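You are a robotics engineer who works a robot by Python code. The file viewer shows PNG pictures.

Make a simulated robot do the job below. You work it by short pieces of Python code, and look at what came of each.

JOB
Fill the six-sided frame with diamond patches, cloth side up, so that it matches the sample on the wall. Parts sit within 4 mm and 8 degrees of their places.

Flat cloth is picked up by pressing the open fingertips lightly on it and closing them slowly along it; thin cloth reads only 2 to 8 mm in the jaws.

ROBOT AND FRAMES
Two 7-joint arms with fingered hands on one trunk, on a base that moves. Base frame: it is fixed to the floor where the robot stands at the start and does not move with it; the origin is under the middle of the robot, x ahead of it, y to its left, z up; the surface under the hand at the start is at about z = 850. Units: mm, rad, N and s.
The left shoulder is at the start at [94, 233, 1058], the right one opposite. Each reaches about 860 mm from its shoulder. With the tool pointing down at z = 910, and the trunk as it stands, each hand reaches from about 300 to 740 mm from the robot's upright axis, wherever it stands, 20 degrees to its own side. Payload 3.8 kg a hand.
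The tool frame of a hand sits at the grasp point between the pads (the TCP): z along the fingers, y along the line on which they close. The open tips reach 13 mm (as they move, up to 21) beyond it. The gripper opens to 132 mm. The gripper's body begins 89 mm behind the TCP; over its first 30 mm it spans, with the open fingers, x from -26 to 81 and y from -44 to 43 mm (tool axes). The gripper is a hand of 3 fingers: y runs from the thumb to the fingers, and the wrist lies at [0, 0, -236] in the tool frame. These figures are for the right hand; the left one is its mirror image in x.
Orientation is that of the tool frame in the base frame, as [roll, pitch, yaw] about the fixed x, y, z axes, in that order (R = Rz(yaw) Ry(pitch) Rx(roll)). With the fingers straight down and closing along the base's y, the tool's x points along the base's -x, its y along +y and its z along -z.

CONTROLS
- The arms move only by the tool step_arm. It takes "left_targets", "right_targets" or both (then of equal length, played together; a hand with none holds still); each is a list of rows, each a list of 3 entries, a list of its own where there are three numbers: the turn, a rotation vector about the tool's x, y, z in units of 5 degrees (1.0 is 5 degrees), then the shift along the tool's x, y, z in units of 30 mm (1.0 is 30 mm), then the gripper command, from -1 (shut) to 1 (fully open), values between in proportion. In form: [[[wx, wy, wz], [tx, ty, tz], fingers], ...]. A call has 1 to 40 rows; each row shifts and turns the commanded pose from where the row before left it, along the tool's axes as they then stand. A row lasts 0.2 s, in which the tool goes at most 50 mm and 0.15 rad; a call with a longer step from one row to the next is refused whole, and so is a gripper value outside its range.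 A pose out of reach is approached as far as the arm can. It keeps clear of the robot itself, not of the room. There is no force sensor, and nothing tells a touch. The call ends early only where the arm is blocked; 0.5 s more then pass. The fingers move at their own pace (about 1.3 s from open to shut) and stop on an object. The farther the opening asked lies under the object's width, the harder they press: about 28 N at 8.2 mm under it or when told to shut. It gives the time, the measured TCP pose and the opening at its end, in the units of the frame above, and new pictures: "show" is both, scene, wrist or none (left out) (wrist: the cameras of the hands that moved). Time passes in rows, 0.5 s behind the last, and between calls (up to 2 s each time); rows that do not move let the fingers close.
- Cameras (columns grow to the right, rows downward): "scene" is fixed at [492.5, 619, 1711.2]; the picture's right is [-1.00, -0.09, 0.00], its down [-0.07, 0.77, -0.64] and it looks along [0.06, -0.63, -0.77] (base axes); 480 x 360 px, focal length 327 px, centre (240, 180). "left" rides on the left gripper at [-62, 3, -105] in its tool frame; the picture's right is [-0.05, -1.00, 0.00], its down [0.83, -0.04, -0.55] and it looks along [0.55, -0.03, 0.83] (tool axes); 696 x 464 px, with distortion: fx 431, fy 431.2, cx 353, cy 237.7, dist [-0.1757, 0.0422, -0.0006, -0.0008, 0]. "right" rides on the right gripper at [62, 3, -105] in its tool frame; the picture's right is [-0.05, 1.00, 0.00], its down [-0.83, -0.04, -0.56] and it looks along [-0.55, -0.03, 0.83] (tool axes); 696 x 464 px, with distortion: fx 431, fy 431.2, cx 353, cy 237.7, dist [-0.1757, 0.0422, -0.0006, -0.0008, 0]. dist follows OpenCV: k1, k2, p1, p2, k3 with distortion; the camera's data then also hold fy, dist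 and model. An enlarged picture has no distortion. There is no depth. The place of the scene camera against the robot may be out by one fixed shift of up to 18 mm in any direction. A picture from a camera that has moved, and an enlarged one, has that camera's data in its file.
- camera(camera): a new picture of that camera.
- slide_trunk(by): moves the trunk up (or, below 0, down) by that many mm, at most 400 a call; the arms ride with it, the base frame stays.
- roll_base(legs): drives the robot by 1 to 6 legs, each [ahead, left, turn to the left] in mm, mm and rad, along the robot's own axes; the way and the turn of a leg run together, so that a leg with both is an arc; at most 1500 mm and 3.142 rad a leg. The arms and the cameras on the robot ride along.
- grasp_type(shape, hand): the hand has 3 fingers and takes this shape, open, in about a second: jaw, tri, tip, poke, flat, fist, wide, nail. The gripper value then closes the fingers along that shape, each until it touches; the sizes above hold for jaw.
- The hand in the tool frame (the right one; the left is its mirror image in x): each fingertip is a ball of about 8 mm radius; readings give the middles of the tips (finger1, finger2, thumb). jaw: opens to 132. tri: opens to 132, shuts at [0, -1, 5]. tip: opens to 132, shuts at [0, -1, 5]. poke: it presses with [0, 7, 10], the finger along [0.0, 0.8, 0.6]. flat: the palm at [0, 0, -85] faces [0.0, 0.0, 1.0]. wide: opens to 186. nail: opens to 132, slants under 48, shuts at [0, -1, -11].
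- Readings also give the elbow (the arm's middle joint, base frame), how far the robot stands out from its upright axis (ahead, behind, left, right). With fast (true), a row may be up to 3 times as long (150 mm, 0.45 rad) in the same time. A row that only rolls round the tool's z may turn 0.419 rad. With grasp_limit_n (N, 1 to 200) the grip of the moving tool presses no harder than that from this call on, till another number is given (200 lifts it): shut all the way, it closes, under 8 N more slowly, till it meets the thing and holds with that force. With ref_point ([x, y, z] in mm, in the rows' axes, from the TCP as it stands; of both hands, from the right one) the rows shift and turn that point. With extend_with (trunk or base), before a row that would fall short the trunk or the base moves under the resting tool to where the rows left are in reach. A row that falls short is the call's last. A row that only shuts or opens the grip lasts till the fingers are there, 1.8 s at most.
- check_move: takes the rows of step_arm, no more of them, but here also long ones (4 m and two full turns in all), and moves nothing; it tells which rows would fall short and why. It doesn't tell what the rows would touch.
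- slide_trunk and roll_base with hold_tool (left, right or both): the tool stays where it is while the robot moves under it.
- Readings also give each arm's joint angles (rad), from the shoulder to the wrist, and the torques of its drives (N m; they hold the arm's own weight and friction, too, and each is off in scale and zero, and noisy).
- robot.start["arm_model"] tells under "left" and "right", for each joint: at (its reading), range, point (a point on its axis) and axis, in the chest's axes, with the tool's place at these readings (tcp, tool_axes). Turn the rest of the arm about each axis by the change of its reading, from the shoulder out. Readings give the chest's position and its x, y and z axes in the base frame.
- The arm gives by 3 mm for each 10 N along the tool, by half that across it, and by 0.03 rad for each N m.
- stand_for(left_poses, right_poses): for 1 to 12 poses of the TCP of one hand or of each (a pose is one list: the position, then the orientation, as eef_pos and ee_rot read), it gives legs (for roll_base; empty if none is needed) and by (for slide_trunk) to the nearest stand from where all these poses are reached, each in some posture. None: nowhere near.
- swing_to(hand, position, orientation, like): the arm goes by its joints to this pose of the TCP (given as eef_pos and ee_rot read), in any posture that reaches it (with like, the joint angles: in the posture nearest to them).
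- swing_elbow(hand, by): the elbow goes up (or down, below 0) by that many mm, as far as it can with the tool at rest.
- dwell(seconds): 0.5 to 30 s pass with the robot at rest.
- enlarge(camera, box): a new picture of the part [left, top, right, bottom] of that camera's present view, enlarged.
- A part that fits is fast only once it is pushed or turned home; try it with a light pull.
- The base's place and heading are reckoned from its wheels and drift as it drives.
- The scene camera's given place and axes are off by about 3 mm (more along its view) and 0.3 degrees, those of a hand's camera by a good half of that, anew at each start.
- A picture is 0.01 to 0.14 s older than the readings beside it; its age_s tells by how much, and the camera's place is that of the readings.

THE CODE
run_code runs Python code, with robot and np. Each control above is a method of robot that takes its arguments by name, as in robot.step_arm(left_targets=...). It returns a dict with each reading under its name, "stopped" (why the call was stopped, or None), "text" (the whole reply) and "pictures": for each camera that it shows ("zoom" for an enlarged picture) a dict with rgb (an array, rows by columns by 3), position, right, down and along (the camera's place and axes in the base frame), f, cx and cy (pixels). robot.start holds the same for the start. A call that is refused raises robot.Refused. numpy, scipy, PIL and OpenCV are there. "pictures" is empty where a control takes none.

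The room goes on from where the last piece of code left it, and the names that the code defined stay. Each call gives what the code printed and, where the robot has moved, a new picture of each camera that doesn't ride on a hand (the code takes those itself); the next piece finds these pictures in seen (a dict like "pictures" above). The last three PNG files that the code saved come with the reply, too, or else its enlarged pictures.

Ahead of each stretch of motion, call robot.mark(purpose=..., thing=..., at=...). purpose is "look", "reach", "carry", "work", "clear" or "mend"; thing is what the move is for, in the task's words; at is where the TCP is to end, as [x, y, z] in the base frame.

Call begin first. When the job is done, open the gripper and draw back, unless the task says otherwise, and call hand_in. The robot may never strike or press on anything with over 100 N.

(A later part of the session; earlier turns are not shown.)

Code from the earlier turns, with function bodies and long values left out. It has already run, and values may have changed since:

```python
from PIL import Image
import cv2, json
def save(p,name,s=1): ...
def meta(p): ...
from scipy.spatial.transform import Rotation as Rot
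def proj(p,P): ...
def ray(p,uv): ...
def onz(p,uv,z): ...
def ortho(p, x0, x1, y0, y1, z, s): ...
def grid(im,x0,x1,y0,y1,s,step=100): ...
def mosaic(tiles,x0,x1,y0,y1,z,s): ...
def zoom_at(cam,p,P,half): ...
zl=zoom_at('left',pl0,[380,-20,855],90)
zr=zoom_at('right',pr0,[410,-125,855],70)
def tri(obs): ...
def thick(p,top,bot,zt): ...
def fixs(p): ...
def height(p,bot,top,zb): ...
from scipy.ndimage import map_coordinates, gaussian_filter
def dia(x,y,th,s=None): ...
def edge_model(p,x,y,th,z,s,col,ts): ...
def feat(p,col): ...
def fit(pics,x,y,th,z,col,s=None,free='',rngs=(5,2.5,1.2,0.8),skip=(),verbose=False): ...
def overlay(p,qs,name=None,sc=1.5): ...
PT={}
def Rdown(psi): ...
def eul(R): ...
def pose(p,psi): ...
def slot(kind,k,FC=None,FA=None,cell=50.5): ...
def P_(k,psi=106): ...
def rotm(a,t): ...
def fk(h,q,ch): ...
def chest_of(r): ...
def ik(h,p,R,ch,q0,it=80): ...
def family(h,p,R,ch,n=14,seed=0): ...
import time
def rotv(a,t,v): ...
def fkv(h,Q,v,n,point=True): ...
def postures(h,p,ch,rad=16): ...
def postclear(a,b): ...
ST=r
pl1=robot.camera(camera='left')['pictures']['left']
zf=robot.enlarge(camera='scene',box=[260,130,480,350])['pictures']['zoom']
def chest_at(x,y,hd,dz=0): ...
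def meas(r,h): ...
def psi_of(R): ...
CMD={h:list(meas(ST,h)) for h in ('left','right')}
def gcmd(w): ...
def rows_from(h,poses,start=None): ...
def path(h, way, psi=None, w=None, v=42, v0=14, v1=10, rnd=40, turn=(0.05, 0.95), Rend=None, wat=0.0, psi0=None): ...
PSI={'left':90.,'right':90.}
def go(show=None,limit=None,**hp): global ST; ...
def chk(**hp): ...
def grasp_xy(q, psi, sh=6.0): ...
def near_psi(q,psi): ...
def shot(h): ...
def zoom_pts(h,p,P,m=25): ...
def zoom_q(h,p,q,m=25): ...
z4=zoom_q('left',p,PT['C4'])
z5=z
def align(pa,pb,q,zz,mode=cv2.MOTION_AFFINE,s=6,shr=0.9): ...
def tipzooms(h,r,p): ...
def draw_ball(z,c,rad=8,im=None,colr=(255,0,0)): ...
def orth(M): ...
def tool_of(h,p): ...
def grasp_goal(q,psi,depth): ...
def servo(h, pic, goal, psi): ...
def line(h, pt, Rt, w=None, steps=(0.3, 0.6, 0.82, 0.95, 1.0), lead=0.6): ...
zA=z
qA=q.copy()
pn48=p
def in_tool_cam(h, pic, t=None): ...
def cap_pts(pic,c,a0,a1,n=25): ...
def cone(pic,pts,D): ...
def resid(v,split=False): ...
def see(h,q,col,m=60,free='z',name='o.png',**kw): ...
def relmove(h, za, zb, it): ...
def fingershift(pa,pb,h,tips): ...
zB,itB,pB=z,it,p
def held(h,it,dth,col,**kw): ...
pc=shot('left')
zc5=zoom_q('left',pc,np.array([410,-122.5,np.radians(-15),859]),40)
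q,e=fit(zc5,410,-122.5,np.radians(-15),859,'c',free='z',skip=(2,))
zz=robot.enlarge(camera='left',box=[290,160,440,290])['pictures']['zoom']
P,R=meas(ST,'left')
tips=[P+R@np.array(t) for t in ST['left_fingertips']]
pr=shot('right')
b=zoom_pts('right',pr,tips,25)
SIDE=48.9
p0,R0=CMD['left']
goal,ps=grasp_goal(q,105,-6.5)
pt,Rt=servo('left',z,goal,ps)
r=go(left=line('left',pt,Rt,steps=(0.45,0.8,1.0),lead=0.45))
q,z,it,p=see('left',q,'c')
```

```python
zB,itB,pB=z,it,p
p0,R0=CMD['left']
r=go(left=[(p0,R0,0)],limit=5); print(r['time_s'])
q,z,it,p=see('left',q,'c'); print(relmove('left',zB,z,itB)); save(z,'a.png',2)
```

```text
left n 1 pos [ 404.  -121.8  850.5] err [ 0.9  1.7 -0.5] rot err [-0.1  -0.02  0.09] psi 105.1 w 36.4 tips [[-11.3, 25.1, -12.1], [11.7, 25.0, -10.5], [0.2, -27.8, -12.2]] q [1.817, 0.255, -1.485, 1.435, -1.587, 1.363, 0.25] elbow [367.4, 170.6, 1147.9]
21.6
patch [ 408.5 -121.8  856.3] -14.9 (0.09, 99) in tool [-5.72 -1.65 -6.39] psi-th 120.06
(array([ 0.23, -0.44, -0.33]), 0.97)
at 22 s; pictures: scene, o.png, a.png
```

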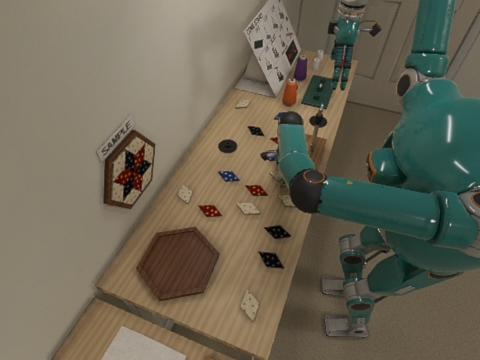

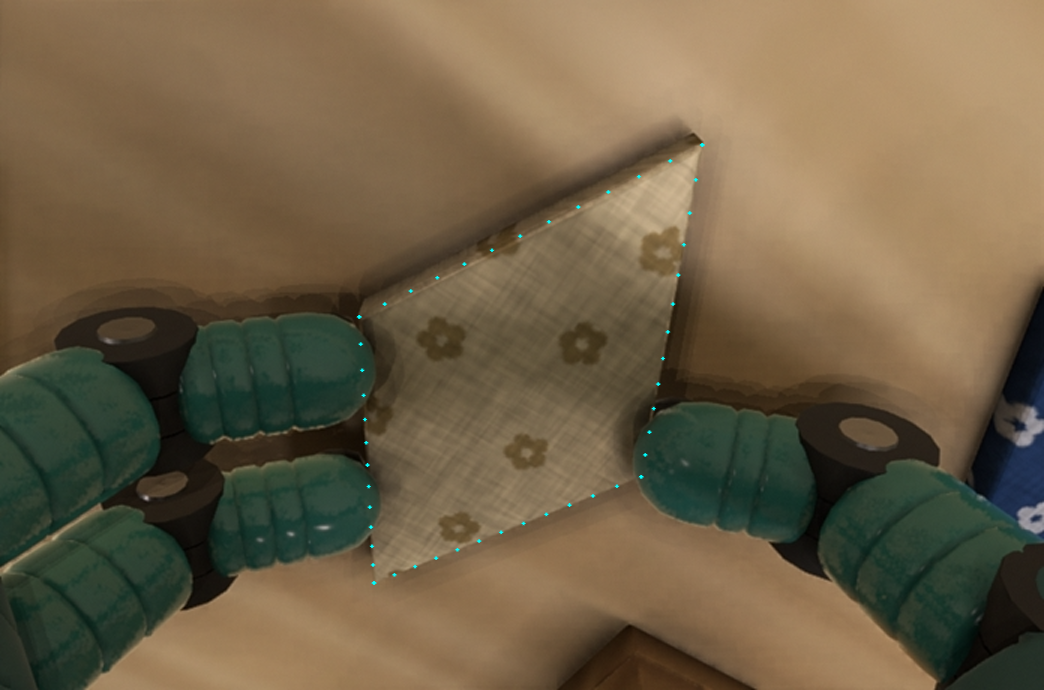

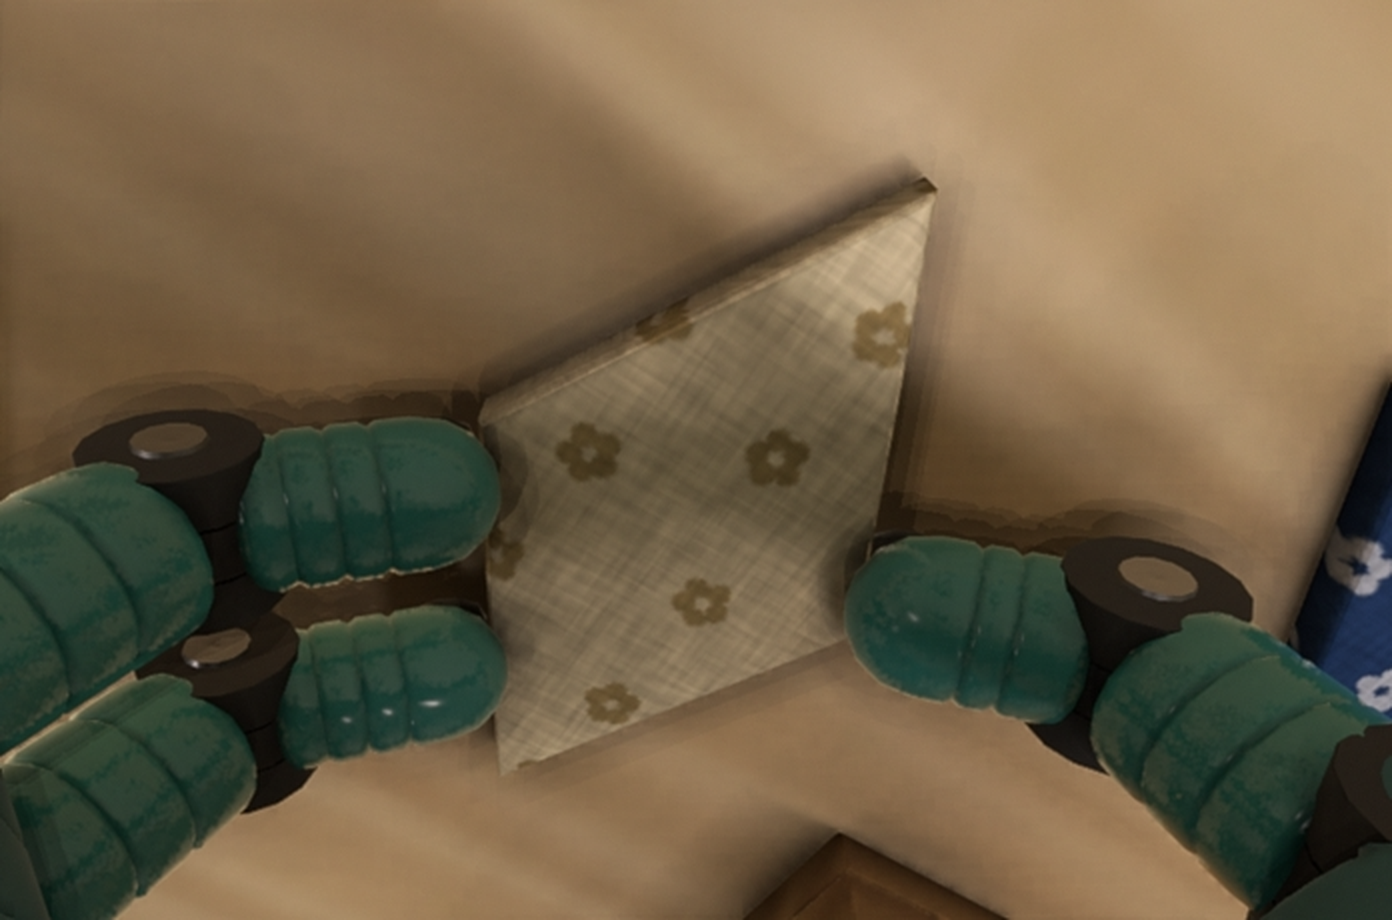

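```python
zB,itB,pB=z,it,p
p0,R0=CMD['left']
robot.mark(purpose='carry',thing='cream diamond patch',at=(p0+[0,0,30]).tolist())
r=go(left=[(p0+[0,0,d],R0,0) for d in (0.7,1.4,2.1)]); print(r['time_s'])
q,z,it,p=see('left',q,'c'); print(relmove('left',zB,z,itB)); save(z,'a.png',2)
```

```text
left n 3 pos [ 404.1 -122.9  851.8] err [ 1.   0.6 -1.3] rot err [-0.06  0.05  0.09] psi 105.1 w 35.8 tips [[-11.3, 25.1, -12.1], [11.7, 25.0, -10.5], [0.2, -27.8, -12.2]] q [1.82, 0.253, -1.482, 1.431, -1.583, 1.365, 0.25] elbow [370.0, 167.8, 1149.1]
22.5
patch [ 409.3 -120.7  858.3] -15.0 (0.08, 101) in tool [-5.74 -1.22 -5.86] psi-th 120.13
(array([0.08, 0.51, 0.57]), 0.99)
at 23 s; pictures: scene, o.png, a.png
```

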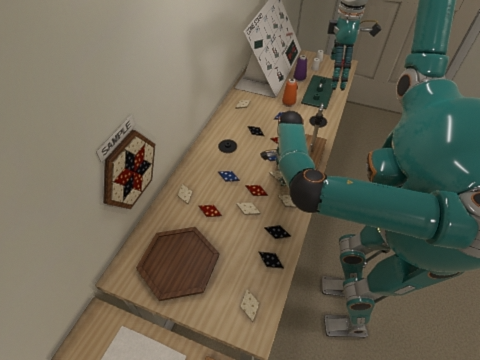

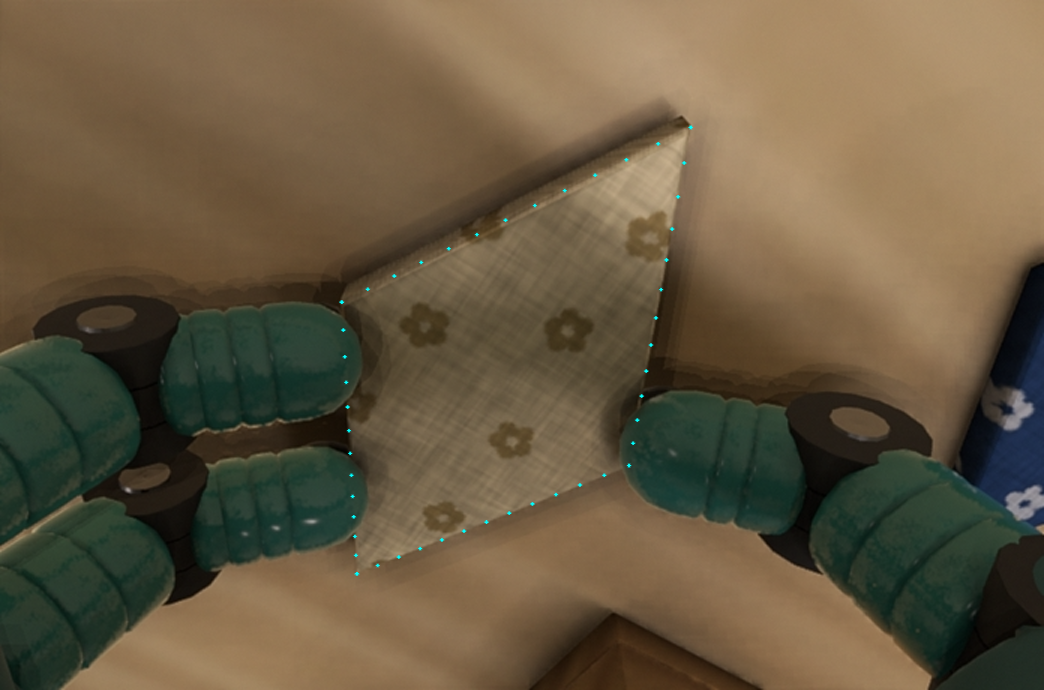

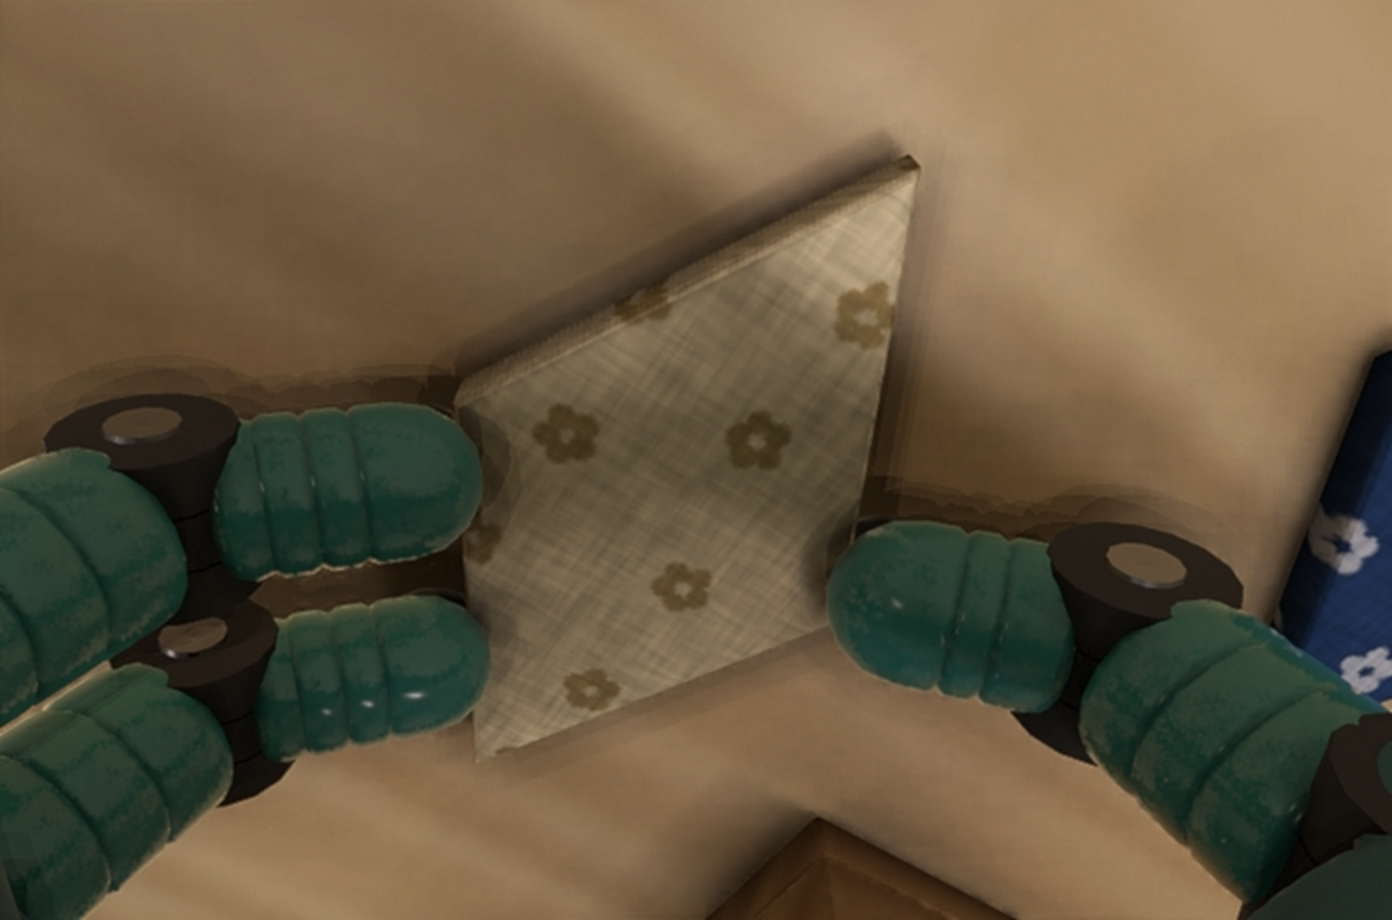

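```python
zB,itB,pB=z,it,p
p0,R0=CMD['left']
r=go(left=[(p0+[0,0,d],R0,0) for d in (1,2,3.5,5)]); print(r['time_s'])
q,z,it,p=held('left',it,120,'c'); print(relmove('left',zB,z,itB)); save(z,'a.png',2)
```

```text
left n 4 pos [ 404.  -124.2  858.5] err [ 0.9 -0.7  0.4] rot err [-0.1  -0.02  0.09] psi 105.1 w 35.8 tips [[-11.3, 25.1, -12.1], [11.7, 25.0, -10.5], [0.2, -27.8, -12.2]] q [1.829, 0.255, -1.475, 1.433, -1.576, 1.374, 0.25] elbow [370.3, 166.8, 1153.6]
23.6
patch [ 411.7 -124.   866. ] -13.8 (0.14, 84) in tool [-7.74 -1.2  -7.42] psi-th 118.92
(array([-0.02,  0.02,  0.03]), 0.99)
at 24 s; pictures: scene, o.png, a.png
```

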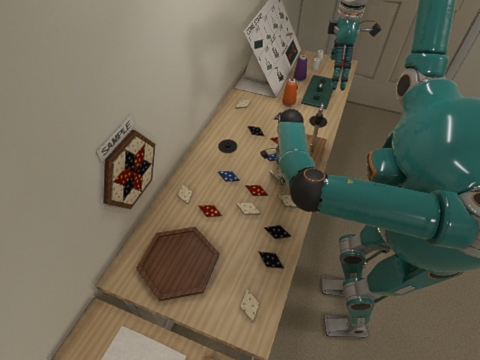

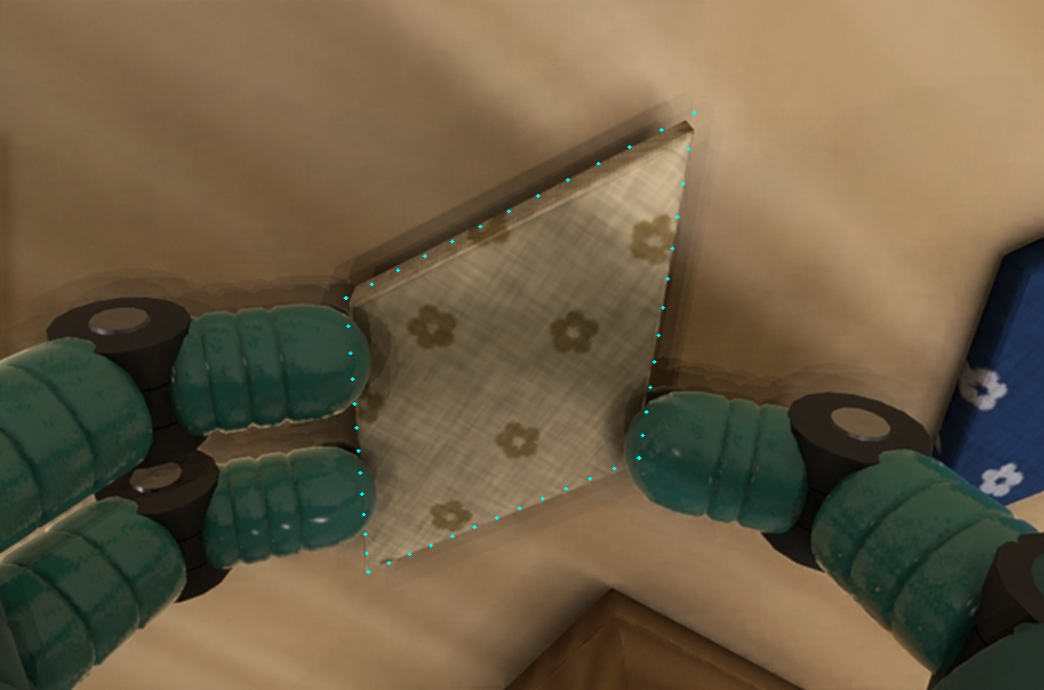

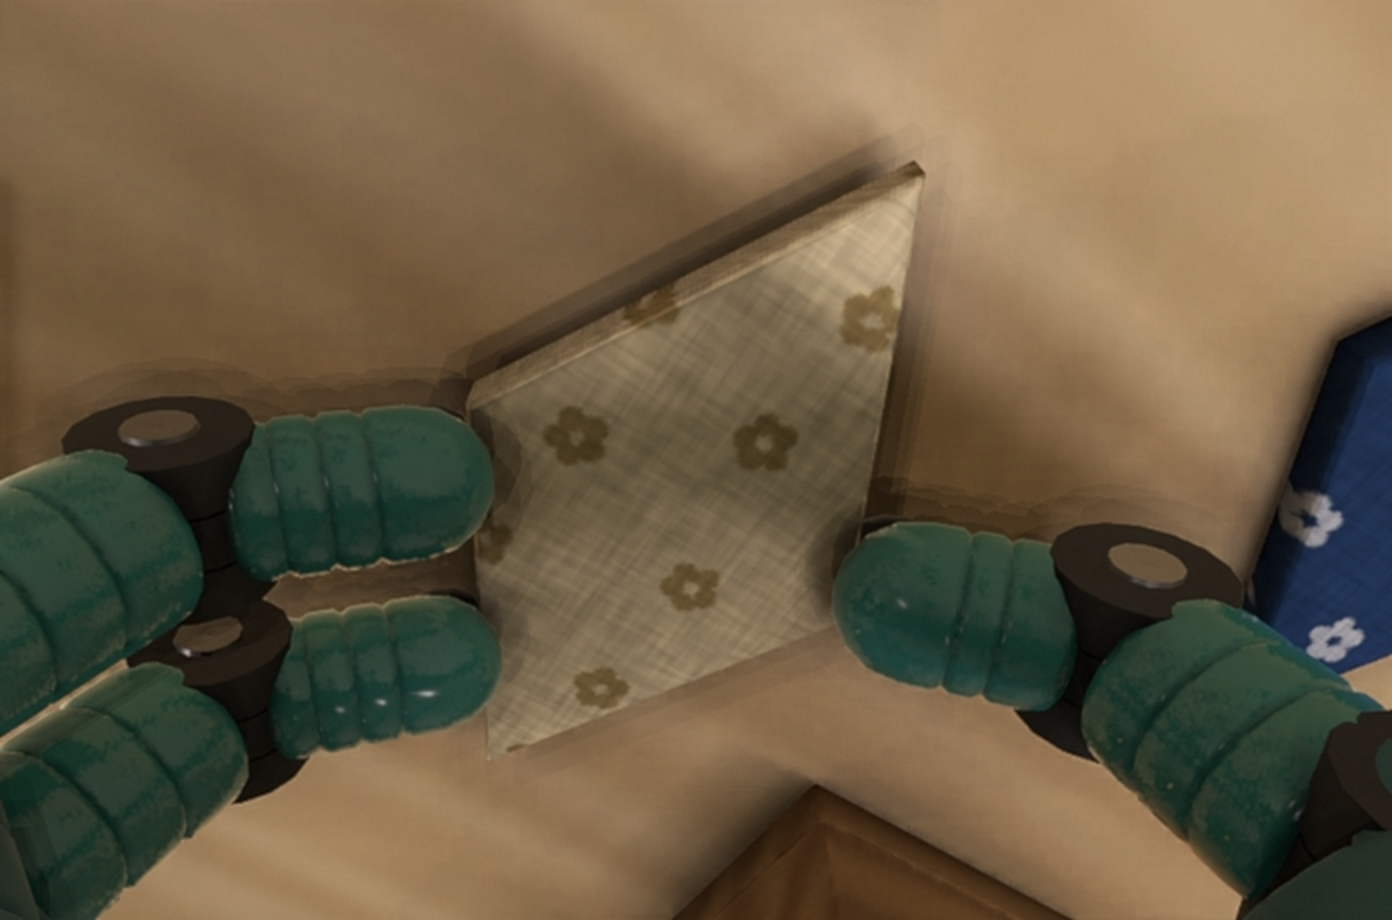

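```python
def crop(p,box,s): return np.array(Image.fromarray(p['rgb']).crop(box).resize(((box[2]-box[0])*s,(box[3]-box[1])*s),Image.LANCZOS))
Image.fromarray(np.hstack([crop(pl1,(280,220,440,340),4),crop(pn48,(140,344,300,464),4)])).save('a.png')
# template of a colour's cloth, in the patch's own frame
TS=6
def canon(pic,q,tilt=(0,0)):
    xs=(np.arange(90*TS)+.5)/TS-45; ys=(np.arange(54*TS)+.5)/TS-27; X,Y=np.meshgrid(xs,ys); c,s=np.cos(q[2]),np.sin(q[2])
    Pp=np.stack([q[0]+c*X-s*Y,q[1]+s*X+c*Y,q[3]+tilt[0]*X+tilt[1]*Y],-1); uv=(np.nan_to_num(proj(pic,Pp),nan=-99)-.5).astype(np.float32)
    return cv2.remap(pic['rgb'],uv[...,0],uv[...,1],cv2.INTER_CUBIC),X,Y
qq,e=fit(zA,*qA[:3],856.5,'c',free='z'); print(qq,e)
TPL={'c':canon(zA,qq)[0]}
im,X,Y=canon(zA,qq); INS=(np.abs(X)/(SIDE*np.sqrt(3)/2)+np.abs(Y)/(SIDE/2))
im2=im.copy(); im2[np.abs(INS-1)<0.004]=(0,255,255); Image.fromarray(im2).resize((1080,648)).save('t.png')
```

```text
[ 4.09988904e+02 -1.22751031e+02 -2.65958302e-01  8.56637945e+02
  4.89000000e+01] (0.07, 109)
at 24 s; pictures: a.png, t.png
```

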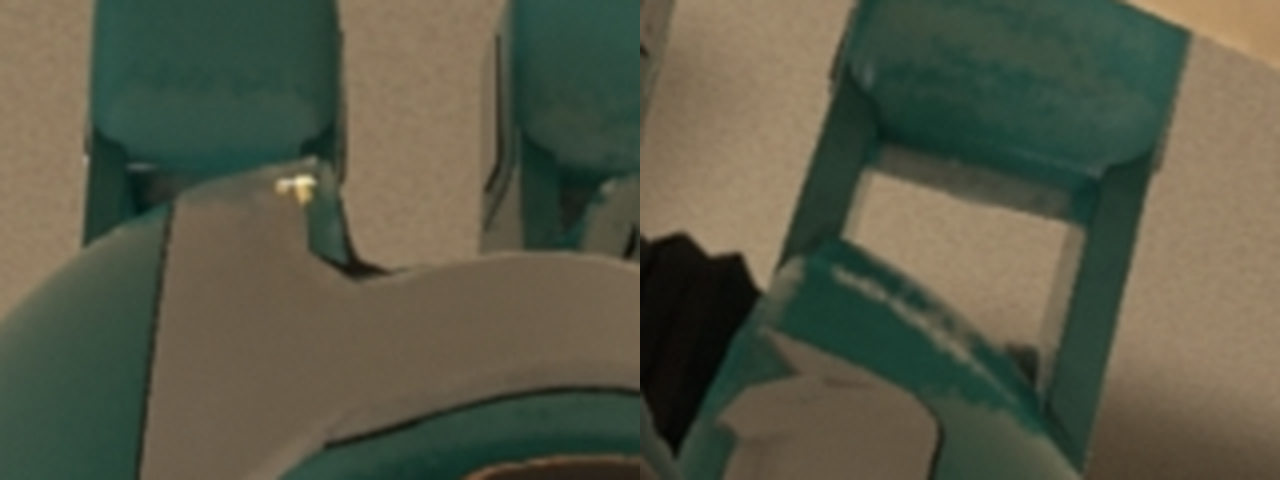

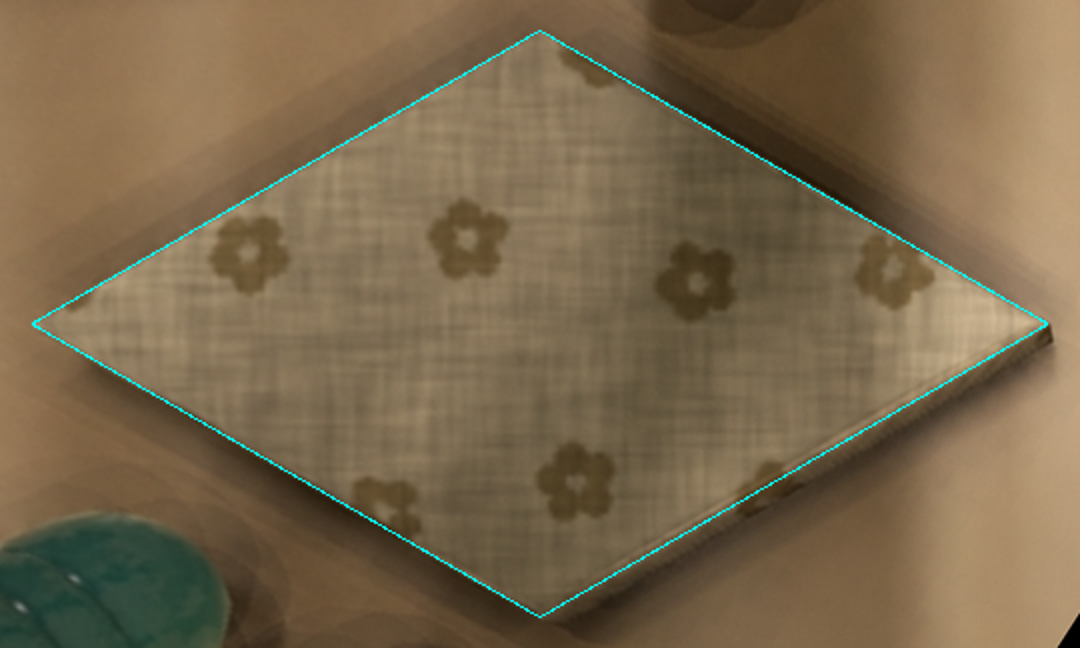

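```python
print(tri([(fixs(zf),np.array((793,315))/2.4),(pl1,np.array((354,266.)))]))
print(tri([(fixs(zf),np.array((712,150))/2.4),(pl1,np.array((635,488))/1.4)]))
def hpf(im,col,sig):
    im=im.astype(np.float32); g=np.log(im[...,2]+im[...,1]+25); return gaussian_filter(g,sig)-gaussian_filter(g,14)
def isgreen(im):
    f=gaussian_filter(im.astype(np.float32),(1.5,1.5,0)); return cv2.dilate((f[...,1]>f[...,0]*1.08+4).astype(np.uint8),np.ones((13,13)))>0
def tfit(pic,q,col,tilt=False,fixz=False,both=True):
    # pose by the cloth's print; q = x,y,theta,z(top)
    res=np.linalg.norm(np.r_[q[:2],q[3]]-pic['position'])/431; sig=max(1.2,0.3*res*TS) if pic['f']>600 else max(1.2,0.6*res*TS)
    T=hpf(TPL[col],col,sig); m0=INS<0.90; best=None
    for flip in ((0,np.pi) if both else (0,)):
        for dth in (-0.06,-0.03,0,0.03,0.06):
            q1=np.array([q[0],q[1],q[2]+flip+dth,q[3]]); im=canon(pic,q1)[0]; I=np.pad(hpf(im,col,4)*(INS<1.0)*~isgreen(im),36)
            cc=cv2.matchTemplate(I.astype(np.float32),(hpf(TPL[col],col,4)*(INS<0.85)).astype(np.float32),cv2.TM_CCORR); _,v,_,loc=cv2.minMaxLoc(cc)
            if best is None or v>best[0]:
                d=(np.array(loc)-36)/TS; c,s=np.cos(q1[2]),np.sin(q1[2]); best=(v,q1+[c*d[0]-s*d[1],s*d[0]+c*d[1],0,0])
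    v=np.r_[best[1],0,0]; idx=[0,1,2]+([] if fixz else [3])+([4,5] if tilt else []); st=np.array([.1,.1,.003,.3,.01,.01])
    for sg in (max(4,sig),sig):
        T=hpf(TPL[col],col,sg)
        for _ in range(6):
            im=canon(pic,v,v[4:])[0]; m=m0&~isgreen(im)&(im.sum(-1)>0); I=hpf(im,col,sg)[m]; J=[]
            for i in idx:
                d=np.zeros(6); d[i]=st[i]; J.append((hpf(canon(pic,v+d,(v+d)[4:])[0],col,sg)[m]-hpf(canon(pic,v-d,(v-d)[4:])[0],col,sg)[m])/(2*st[i]))
            A=np.c_[np.array(J).T,-T[m],-np.ones(m.sum())]; w=np.ones(m.sum())
            for _ in range(2):
                x=np.linalg.lstsq(A*w[:,None],-I*w,rcond=None)[0]; e=A@x+I; w=1/np.sqrt(1+(e/(2.5*np.median(np.abs(e))+1e-6))**2)
            v[idx]+=x[:len(idx)]
            if np.abs(x[:2]).max()<0.01: break
    return np.r_[v[:4],SIDE],round(float(np.corrcoef(I,T[m])[0,1]),2),np.degrees(v[4:]).round(1)
t0=time.time()
for nm,pic,qi in (('z5',z5,[410,-121.7,-0.265,857]),('zB',zB,[409.3,-120.7,-0.26,858]),('z',z,[409.5,-123,-0.26,864]),('z4',z4,[381,-18,-0.535,857]),('zr',zr,[410,-125,-0.26,856]),('zl',zl,[381,-18,-0.535,857])):
    q_,c_,t_=tfit(pic,qi,'c'); q2_,c2_,t2_=tfit(pic,q_,'c',tilt=True,both=False); print(nm,q_.round(2),np.degrees(q_[2]).round(2),c_,'tilt',q2_[:4].round(2),t2_,c2_)
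print(time.time()-t0)
```

```text
(array([128.5911022 ,  55.36568074, 912.96671558]), [array([-14.9,   8.9]), array([ 7.6, 26.9])])
(array([ 190.7119668 ,   -7.05283965, 1043.0530938 ]), [array([-0.3,  0.4]), array([0.6, 1. ])])
z5 [ 4.0953e+02 -1.2185e+02 -2.6000e-01  8.5682e+02  4.8900e+01] -15.06 0.98 tilt [ 4.0954e+02 -1.2185e+02 -2.6000e-01  8.5685e+02] [ 0. -0.] 0.98
zB [ 4.0912e+02 -1.2067e+02 -2.6000e-01  8.5801e+02  4.8900e+01] -14.9 0.88 tilt [ 4.0901e+02 -1.2071e+02 -2.6000e-01  8.5779e+02] [-0.1 -0.7] 0.88
z [ 4.0958e+02 -1.2450e+02 -2.6000e-01  8.6412e+02  4.8900e+01] -14.94 0.88 tilt [ 4.0949e+02 -1.2453e+02 -2.6000e-01  8.6394e+02] [-0.1 -0.5] 0.88
z4 [ 3.8036e+02 -1.6600e+01 -5.4000e-01  8.5651e+02  4.8900e+01] -30.68 0.95 tilt [ 3.8031e+02 -1.6530e+01 -5.4000e-01  8.5639e+02] [-0.1  0. ] 0.95
zr [ 4.1329e+02 -1.2437e+02 -2.6000e-01  8.5220e+02  4.8900e+01] -15.09 0.98 tilt [ 4.1340e+02 -1.2431e+02 -2.6000e-01  8.5200e+02] [ 0.1 -0.2] 0.98
zl [ 3.8107e+02 -1.9510e+01 -5.4000e-01  8.5477e+02  4.8900e+01] -30.74 0.97 tilt [ 3.8108e+02 -1.9480e+01 -5.4000e-01  8.5487e+02] [0.1 0.2] 0.97
59.69288468360901
at 24 s; pictures: none, as the robot has not moved
```

```python
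np.set_printoptions(suppress=True,precision=2,linewidth=160)
zt_=robot.enlarge(camera='scene',box=[335,120,455,260])['pictures']['zoom']; save(zt_,'a.png',2.5)
im=cv2.resize(zf['rgb'],None,fx=2.4,fy=2.4,interpolation=cv2.INTER_CUBIC)
d=ray(pl1,(354,266))[0]
for zz in range(750,1101,50):
    Pq=pl1['position']+d*(zz-pl1['position'][2])/d[2]; uv=proj(fixs(zf),Pq)*2.4; cv2.circle(im,(int(uv[0]),int(uv[1])),4,(255,0,0),-1); cv2.putText(im,f'{zz}:{Pq[0]:.0f}',(int(uv[0])+5,int(uv[1])),0,0.5,(255,255,0),1)
Image.fromarray(im[50:500,500:1000]).resize((1000,900)).save('b.png'); save(pl1,'c.png',1.5)
```

```text
at 24 s; pictures: a.png, b.png, c.png
```

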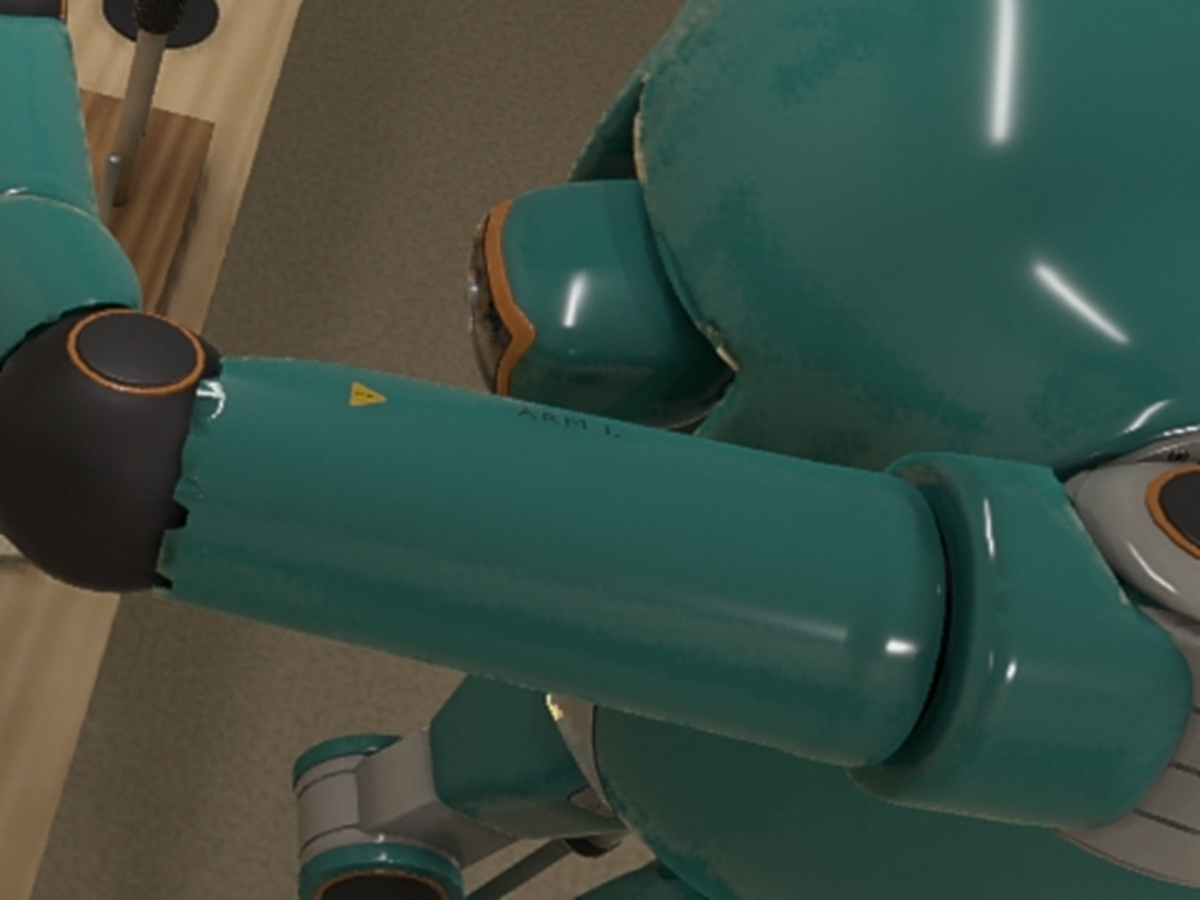

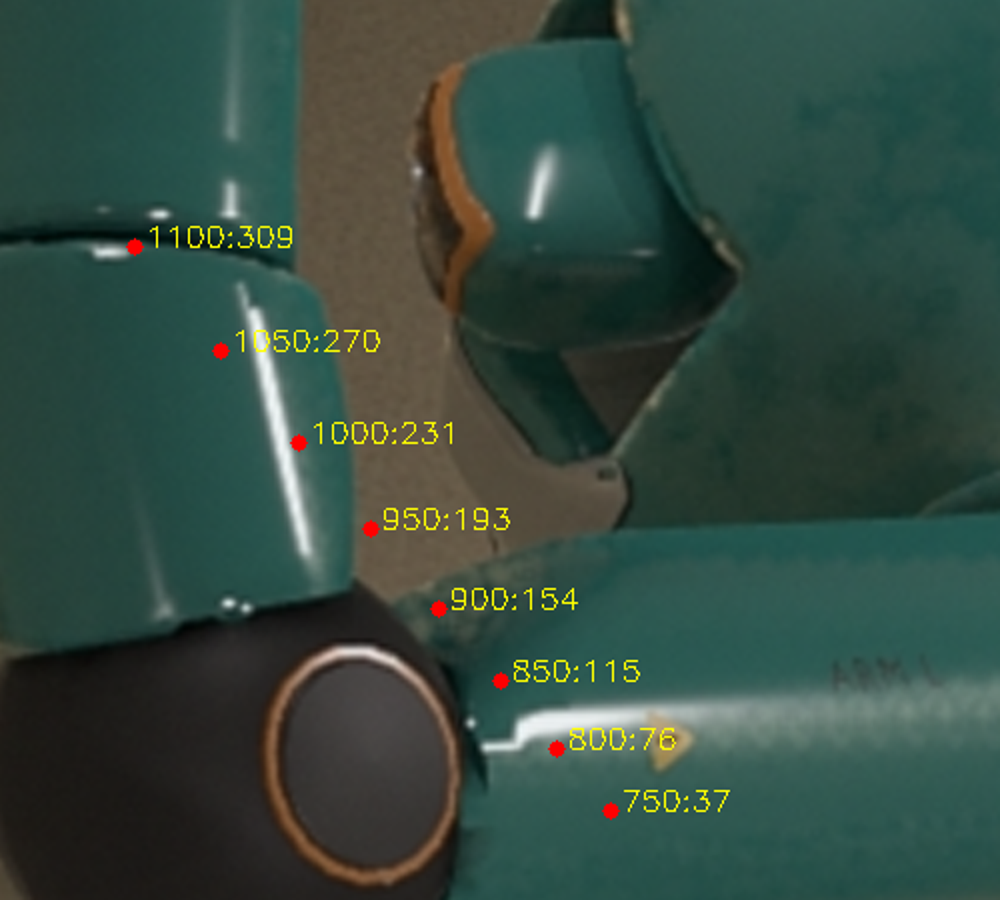

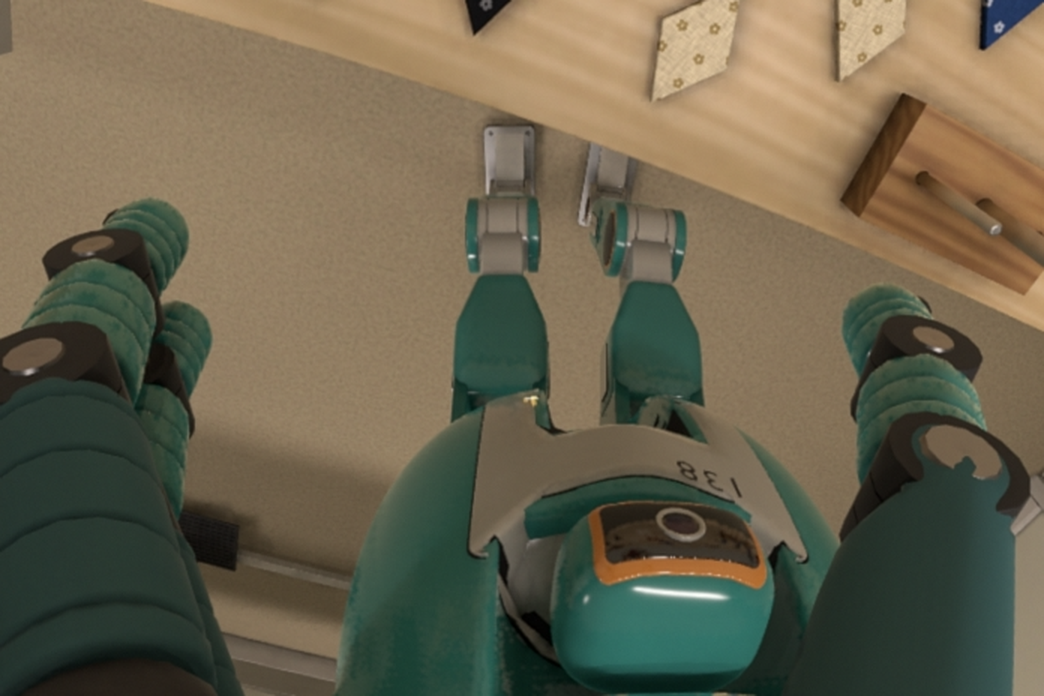

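```python
print('mark',tri([(fixs(zt_),np.array((555,708))/2.5),(pl1,np.array((531,400))/1.5)]))
print('plate top corner',tri([(fixs(zf),(np.array((622,465))/2+[500,50])/2.4),(pl1,np.array((478,555))/1.5)]))
print('plate inner corner',tri([(fixs(zf),(np.array((545,462))/2+[500,50])/2.4),(pl1,np.array((498,538))/1.5)]))
d=ray(fixs(zf),(np.array((445,400))/2+[500,50])/2.4)[0]; o=fixs(zf)['position']; print('front silhouette at y=0',o+d*(0-o[1])/d[1])
d=ray(fixs(zf),(np.array((490,545))/2+[500,50])/2.4)[0]; print('front silhouette at y=30',o+d*(30-o[1])/d[1])
print('knee',tri([(fixs(zt_),np.array((296,810))/2.5),(pl1,np.array((503,200))/1.5)]))
```

```text
mark (array([108.12,  61.8 , 844.36]), [array([-0.9,  0.6]), array([0.4, 1. ])])
plate top corner (array([ 139.19,   92.  , 1027.25]), [array([-1.1,  1.2]), array([1.4, 2.7])])
plate inner corner (array([ 157.22,   84.23, 1023.28]), [array([ 1.4, -1.5]), array([-1.9, -3.5])])
front silhouette at y=0 [153.93   0.   942.92]
front silhouette at y=30 [127.08  30.   893.96]
knee (array([230.47,  89.99, 770.12]), [array([-13.4,   2.8]), array([ 1.2, 13.9])])
at 24 s; pictures: none, as the robot has not moved
```

```python
def q4at(h,p,ch):
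    r=postures(h,p,ch,rad=12)
    return None if r is None else float(np.median(r[0][:,3]))
need=[('right',k,PT[k][:2]) for k in ('C6','K3','R3','C3','K1','C1')]+[('right',f'j{k}',slot('c',k)[:2]) for k in (2,3,4)]+[('right',f'k{k}',slot('s',k)[:2]) for k in (2,3,4,5)]+[('left',k,PT[k][:2]) for k in ('C4','C2','R1','R2','K2','K1','C1','C3')]+[('left',f'j{k}',slot('c',k)[:2]) for k in (0,5,2)]
print(' '*22+' '.join(f'{h[0]}{k:4s}' for h,k,_ in need))
for st in [(190,170,-0.15),(190,180,-0.05),(195,200,-0.05),(185,170,0.05),(200,210,-0.12),(180,140,-0.1),(175,130,0.0)]:
    ch=chest_at(*st); v=[q4at(h,[*p,852],ch) for h,k,p in need]
    da=st[2]+0.281; print(f'{str(st):18s}',round(294-(st[0]*.9608-st[1]*.2773)-110*np.cos(da)-62*abs(np.sin(da))),' '.join(' --  ' if x is None else f'{x:5.2f}' for x in v))
```

```text
rC6   rK3   rR3   rC3   rK1   rC1   rj2   rj3   rj4   rk2   rk3   rk4   rk5   lC4   lC2   lR1   lR2   lK2   lK1   lC1   lC3   lj0   lj5   lj2  
(190, 170, -0.15)  41  1.00  1.83  2.24  1.31  2.11  1.51  1.13  1.43  1.34  0.91  1.20  1.29  1.07  1.78  1.70  1.43  1.43  2.19  2.44  --    0.56  1.39  1.32  1.97
(190, 180, -0.05)  40  1.02  1.88  2.29  1.48  2.21  1.65  1.26  1.60  1.47  1.13  1.36  1.45  1.24  1.67  1.62  1.23  1.34  2.09  2.35  2.48  --    1.21  1.08  1.84
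(195, 200, -0.05)  41  0.91  1.81  2.23  1.49  2.28  1.72  1.37  1.67  1.55  1.23  1.48  1.56  1.33  1.60  1.53  1.18  1.18  2.02  2.29  2.45  --    1.20  1.06  1.85
(185, 170, 0.05)   39  1.14  1.94  2.34  1.53  2.25  1.65  1.37  1.66  1.59  1.14  1.45  1.54  1.35  1.66  1.52  1.20  1.27  2.06  2.27  2.40  --    1.00  0.96  1.77
(200, 210, -0.12)  42  0.79  1.78  2.19  1.43  2.26  1.71  1.36  1.67  1.54  1.13  1.47  1.49  1.29  1.61  1.59  1.24  1.24  2.06  2.32  2.50  --    1.31  1.17  1.95
(180, 140, -0.1)   41  1.19  1.94  2.32  1.31  2.05  1.39  0.97  1.41  1.29  0.66  1.13  1.19  0.93  1.87  1.77  1.46  1.52  2.24  2.48  2.45  0.57  1.28  1.23  1.93
(175, 130, 0.0)    39  1.26  2.01  2.40  1.42  2.05  1.44  1.04  1.48  1.39  0.86  1.14  1.29  1.03  1.87  1.70  1.35  1.46  2.19  2.40  2.41  0.26  1.09  1.07  1.83
at 24 s; pictures: none, as the robot has not moved
```

```python
HELD={'left':dict(col='c',it=np.array([-5.6,-1.25,-5.8]),dth=120.1)}
Sa=np.array([120,90,-0.2])
Rz=rotm(np.array([0,0,1.]),Sa[2]); tgt=np.r_[slot('c',1)[:2]+[-12,-12],935]; rel=Rz.T@(tgt-[Sa[0],Sa[1],0]); print(rel)
p0=CMD['left'][0]
pp=path('left',[[p0[0],p0[1],935],rel],psi=106.1+11.5,w=0,v0=8,v=38,turn=(0.15,0.9))
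chk(left=pp)
robot.mark(purpose='carry',thing='cream diamond patch',at=rel.tolist())
r=go(left=pp)
```

```text
[530.58 304.   935.  ]
17 rows: every row is in reach
left fingertips at the last pose, as now bent (base frame): [[531.0, 332.0, 945.0], [510.0, 321.0, 945.0], [545.0, 279.0, 946.0]]
left n 17 pos [532.6 304.7 934.6] err [ 2.   0.7 -0.4] rot err [0.08 0.04 0.05] psi 117.6 w 35.8 tips [[-11.3, 25.1, -12.1], [11.7, 25.0, -10.5], [0.2, -27.8, -12.2]] q [1.67, 1.244, -1.4, 1.548, -1.429, 1.44, -0.429] elbow [280.5, 461.2, 1208.6]
at 28 s; pictures: scene
```

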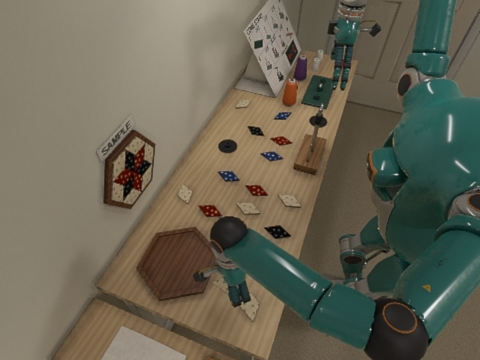

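```python
def walk(leg):
    global ST
    b0=np.array(ST['robot x, y, heading']); r=robot.roll_base(legs=[leg]); ST=r; b1=np.array(r['robot x, y, heading'])
    Rz=rotm(np.array([0,0,1.]),b1[2]-b0[2])
    for h in CMD:
        CMD[h]=[Rz@(CMD[h][0]-[b0[0],b0[1],0])+[b1[0],b1[1],0],Rz@CMD[h][1]]; PSI[h]+=np.degrees(b1[2]-b0[2]); P,R=meas(r,h)
        print(h,'err',P-CMD[h][0],np.degrees(Rot.from_matrix(R@CMD[h][1].T).as_rotvec()))
    print(r['text']); return r
robot.mark(purpose='carry',thing='cream diamond patch',at=tgt.tolist())
r=walk([110,104,-0.196])
p=shot('left'); save(p,'l.png',1.5)
```

```text
left err [ -1.84 -12.24  -1.2 ] [ 0.09  0.03 -0.58]
right err [-9.12 -7.68  0.2 ] [-0.04 -0.05 -0.66]
time_s: 29.8
left_eef_pos: [697.1, 289.1, 933.8]
left_ee_rot: [3.14, 0.0, -2.857]
left_grip_width: 34.2
left_shape: nail
left_fingertips: [[-12.2, 25.5, -9.5], [11.9, 26.2, -9.5], [-0.3, -27.4, -11.9]]
left_joint angles: [1.67, 1.244, -1.4, 1.548, -1.431, 1.44, -0.429]
left_joint torques: [13.95, 7.09, 6.44, -0.69, 0.1, -0.05, 0.1]
left_elbow: [482.4, 493.2, 1206.6]
right_eef_pos: [352.0, -191.8, 1195.2]
right_ee_rot: [-3.141, 0.001, 2.943]
right_grip_width: 132.0
right_shape: jaw
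right_fingertips: [[12.2, 74.0, 5.1], [-11.8, 73.5, 5.3], [-0.5, -75.7, 3.4]]
right_joint angles: [0.41, 2.564, 0.386, 2.03, -0.476, 1.501, 2.244]
right_joint torques: [4.62, 3.86, 2.82, -4.65, 0.0, -0.04, -0.09]
right_elbow: [82.1, -318.6, 1427.2]
trunk travel left (down, up): [-451.0, 30.0]
robot x, y, heading: [120.7, 98.1, -0.191]
stands out: [613.0, 280.0, 535.0, 488.0]
chest position: [123.9, 93.6, 1155.7]
chest axes: [[0.9477, -0.1896, -0.2568], [0.1962, 0.9806, 0.0001], [0.2518, -0.0505, 0.9665]]
at 30 s; pictures: scene, l.png
```

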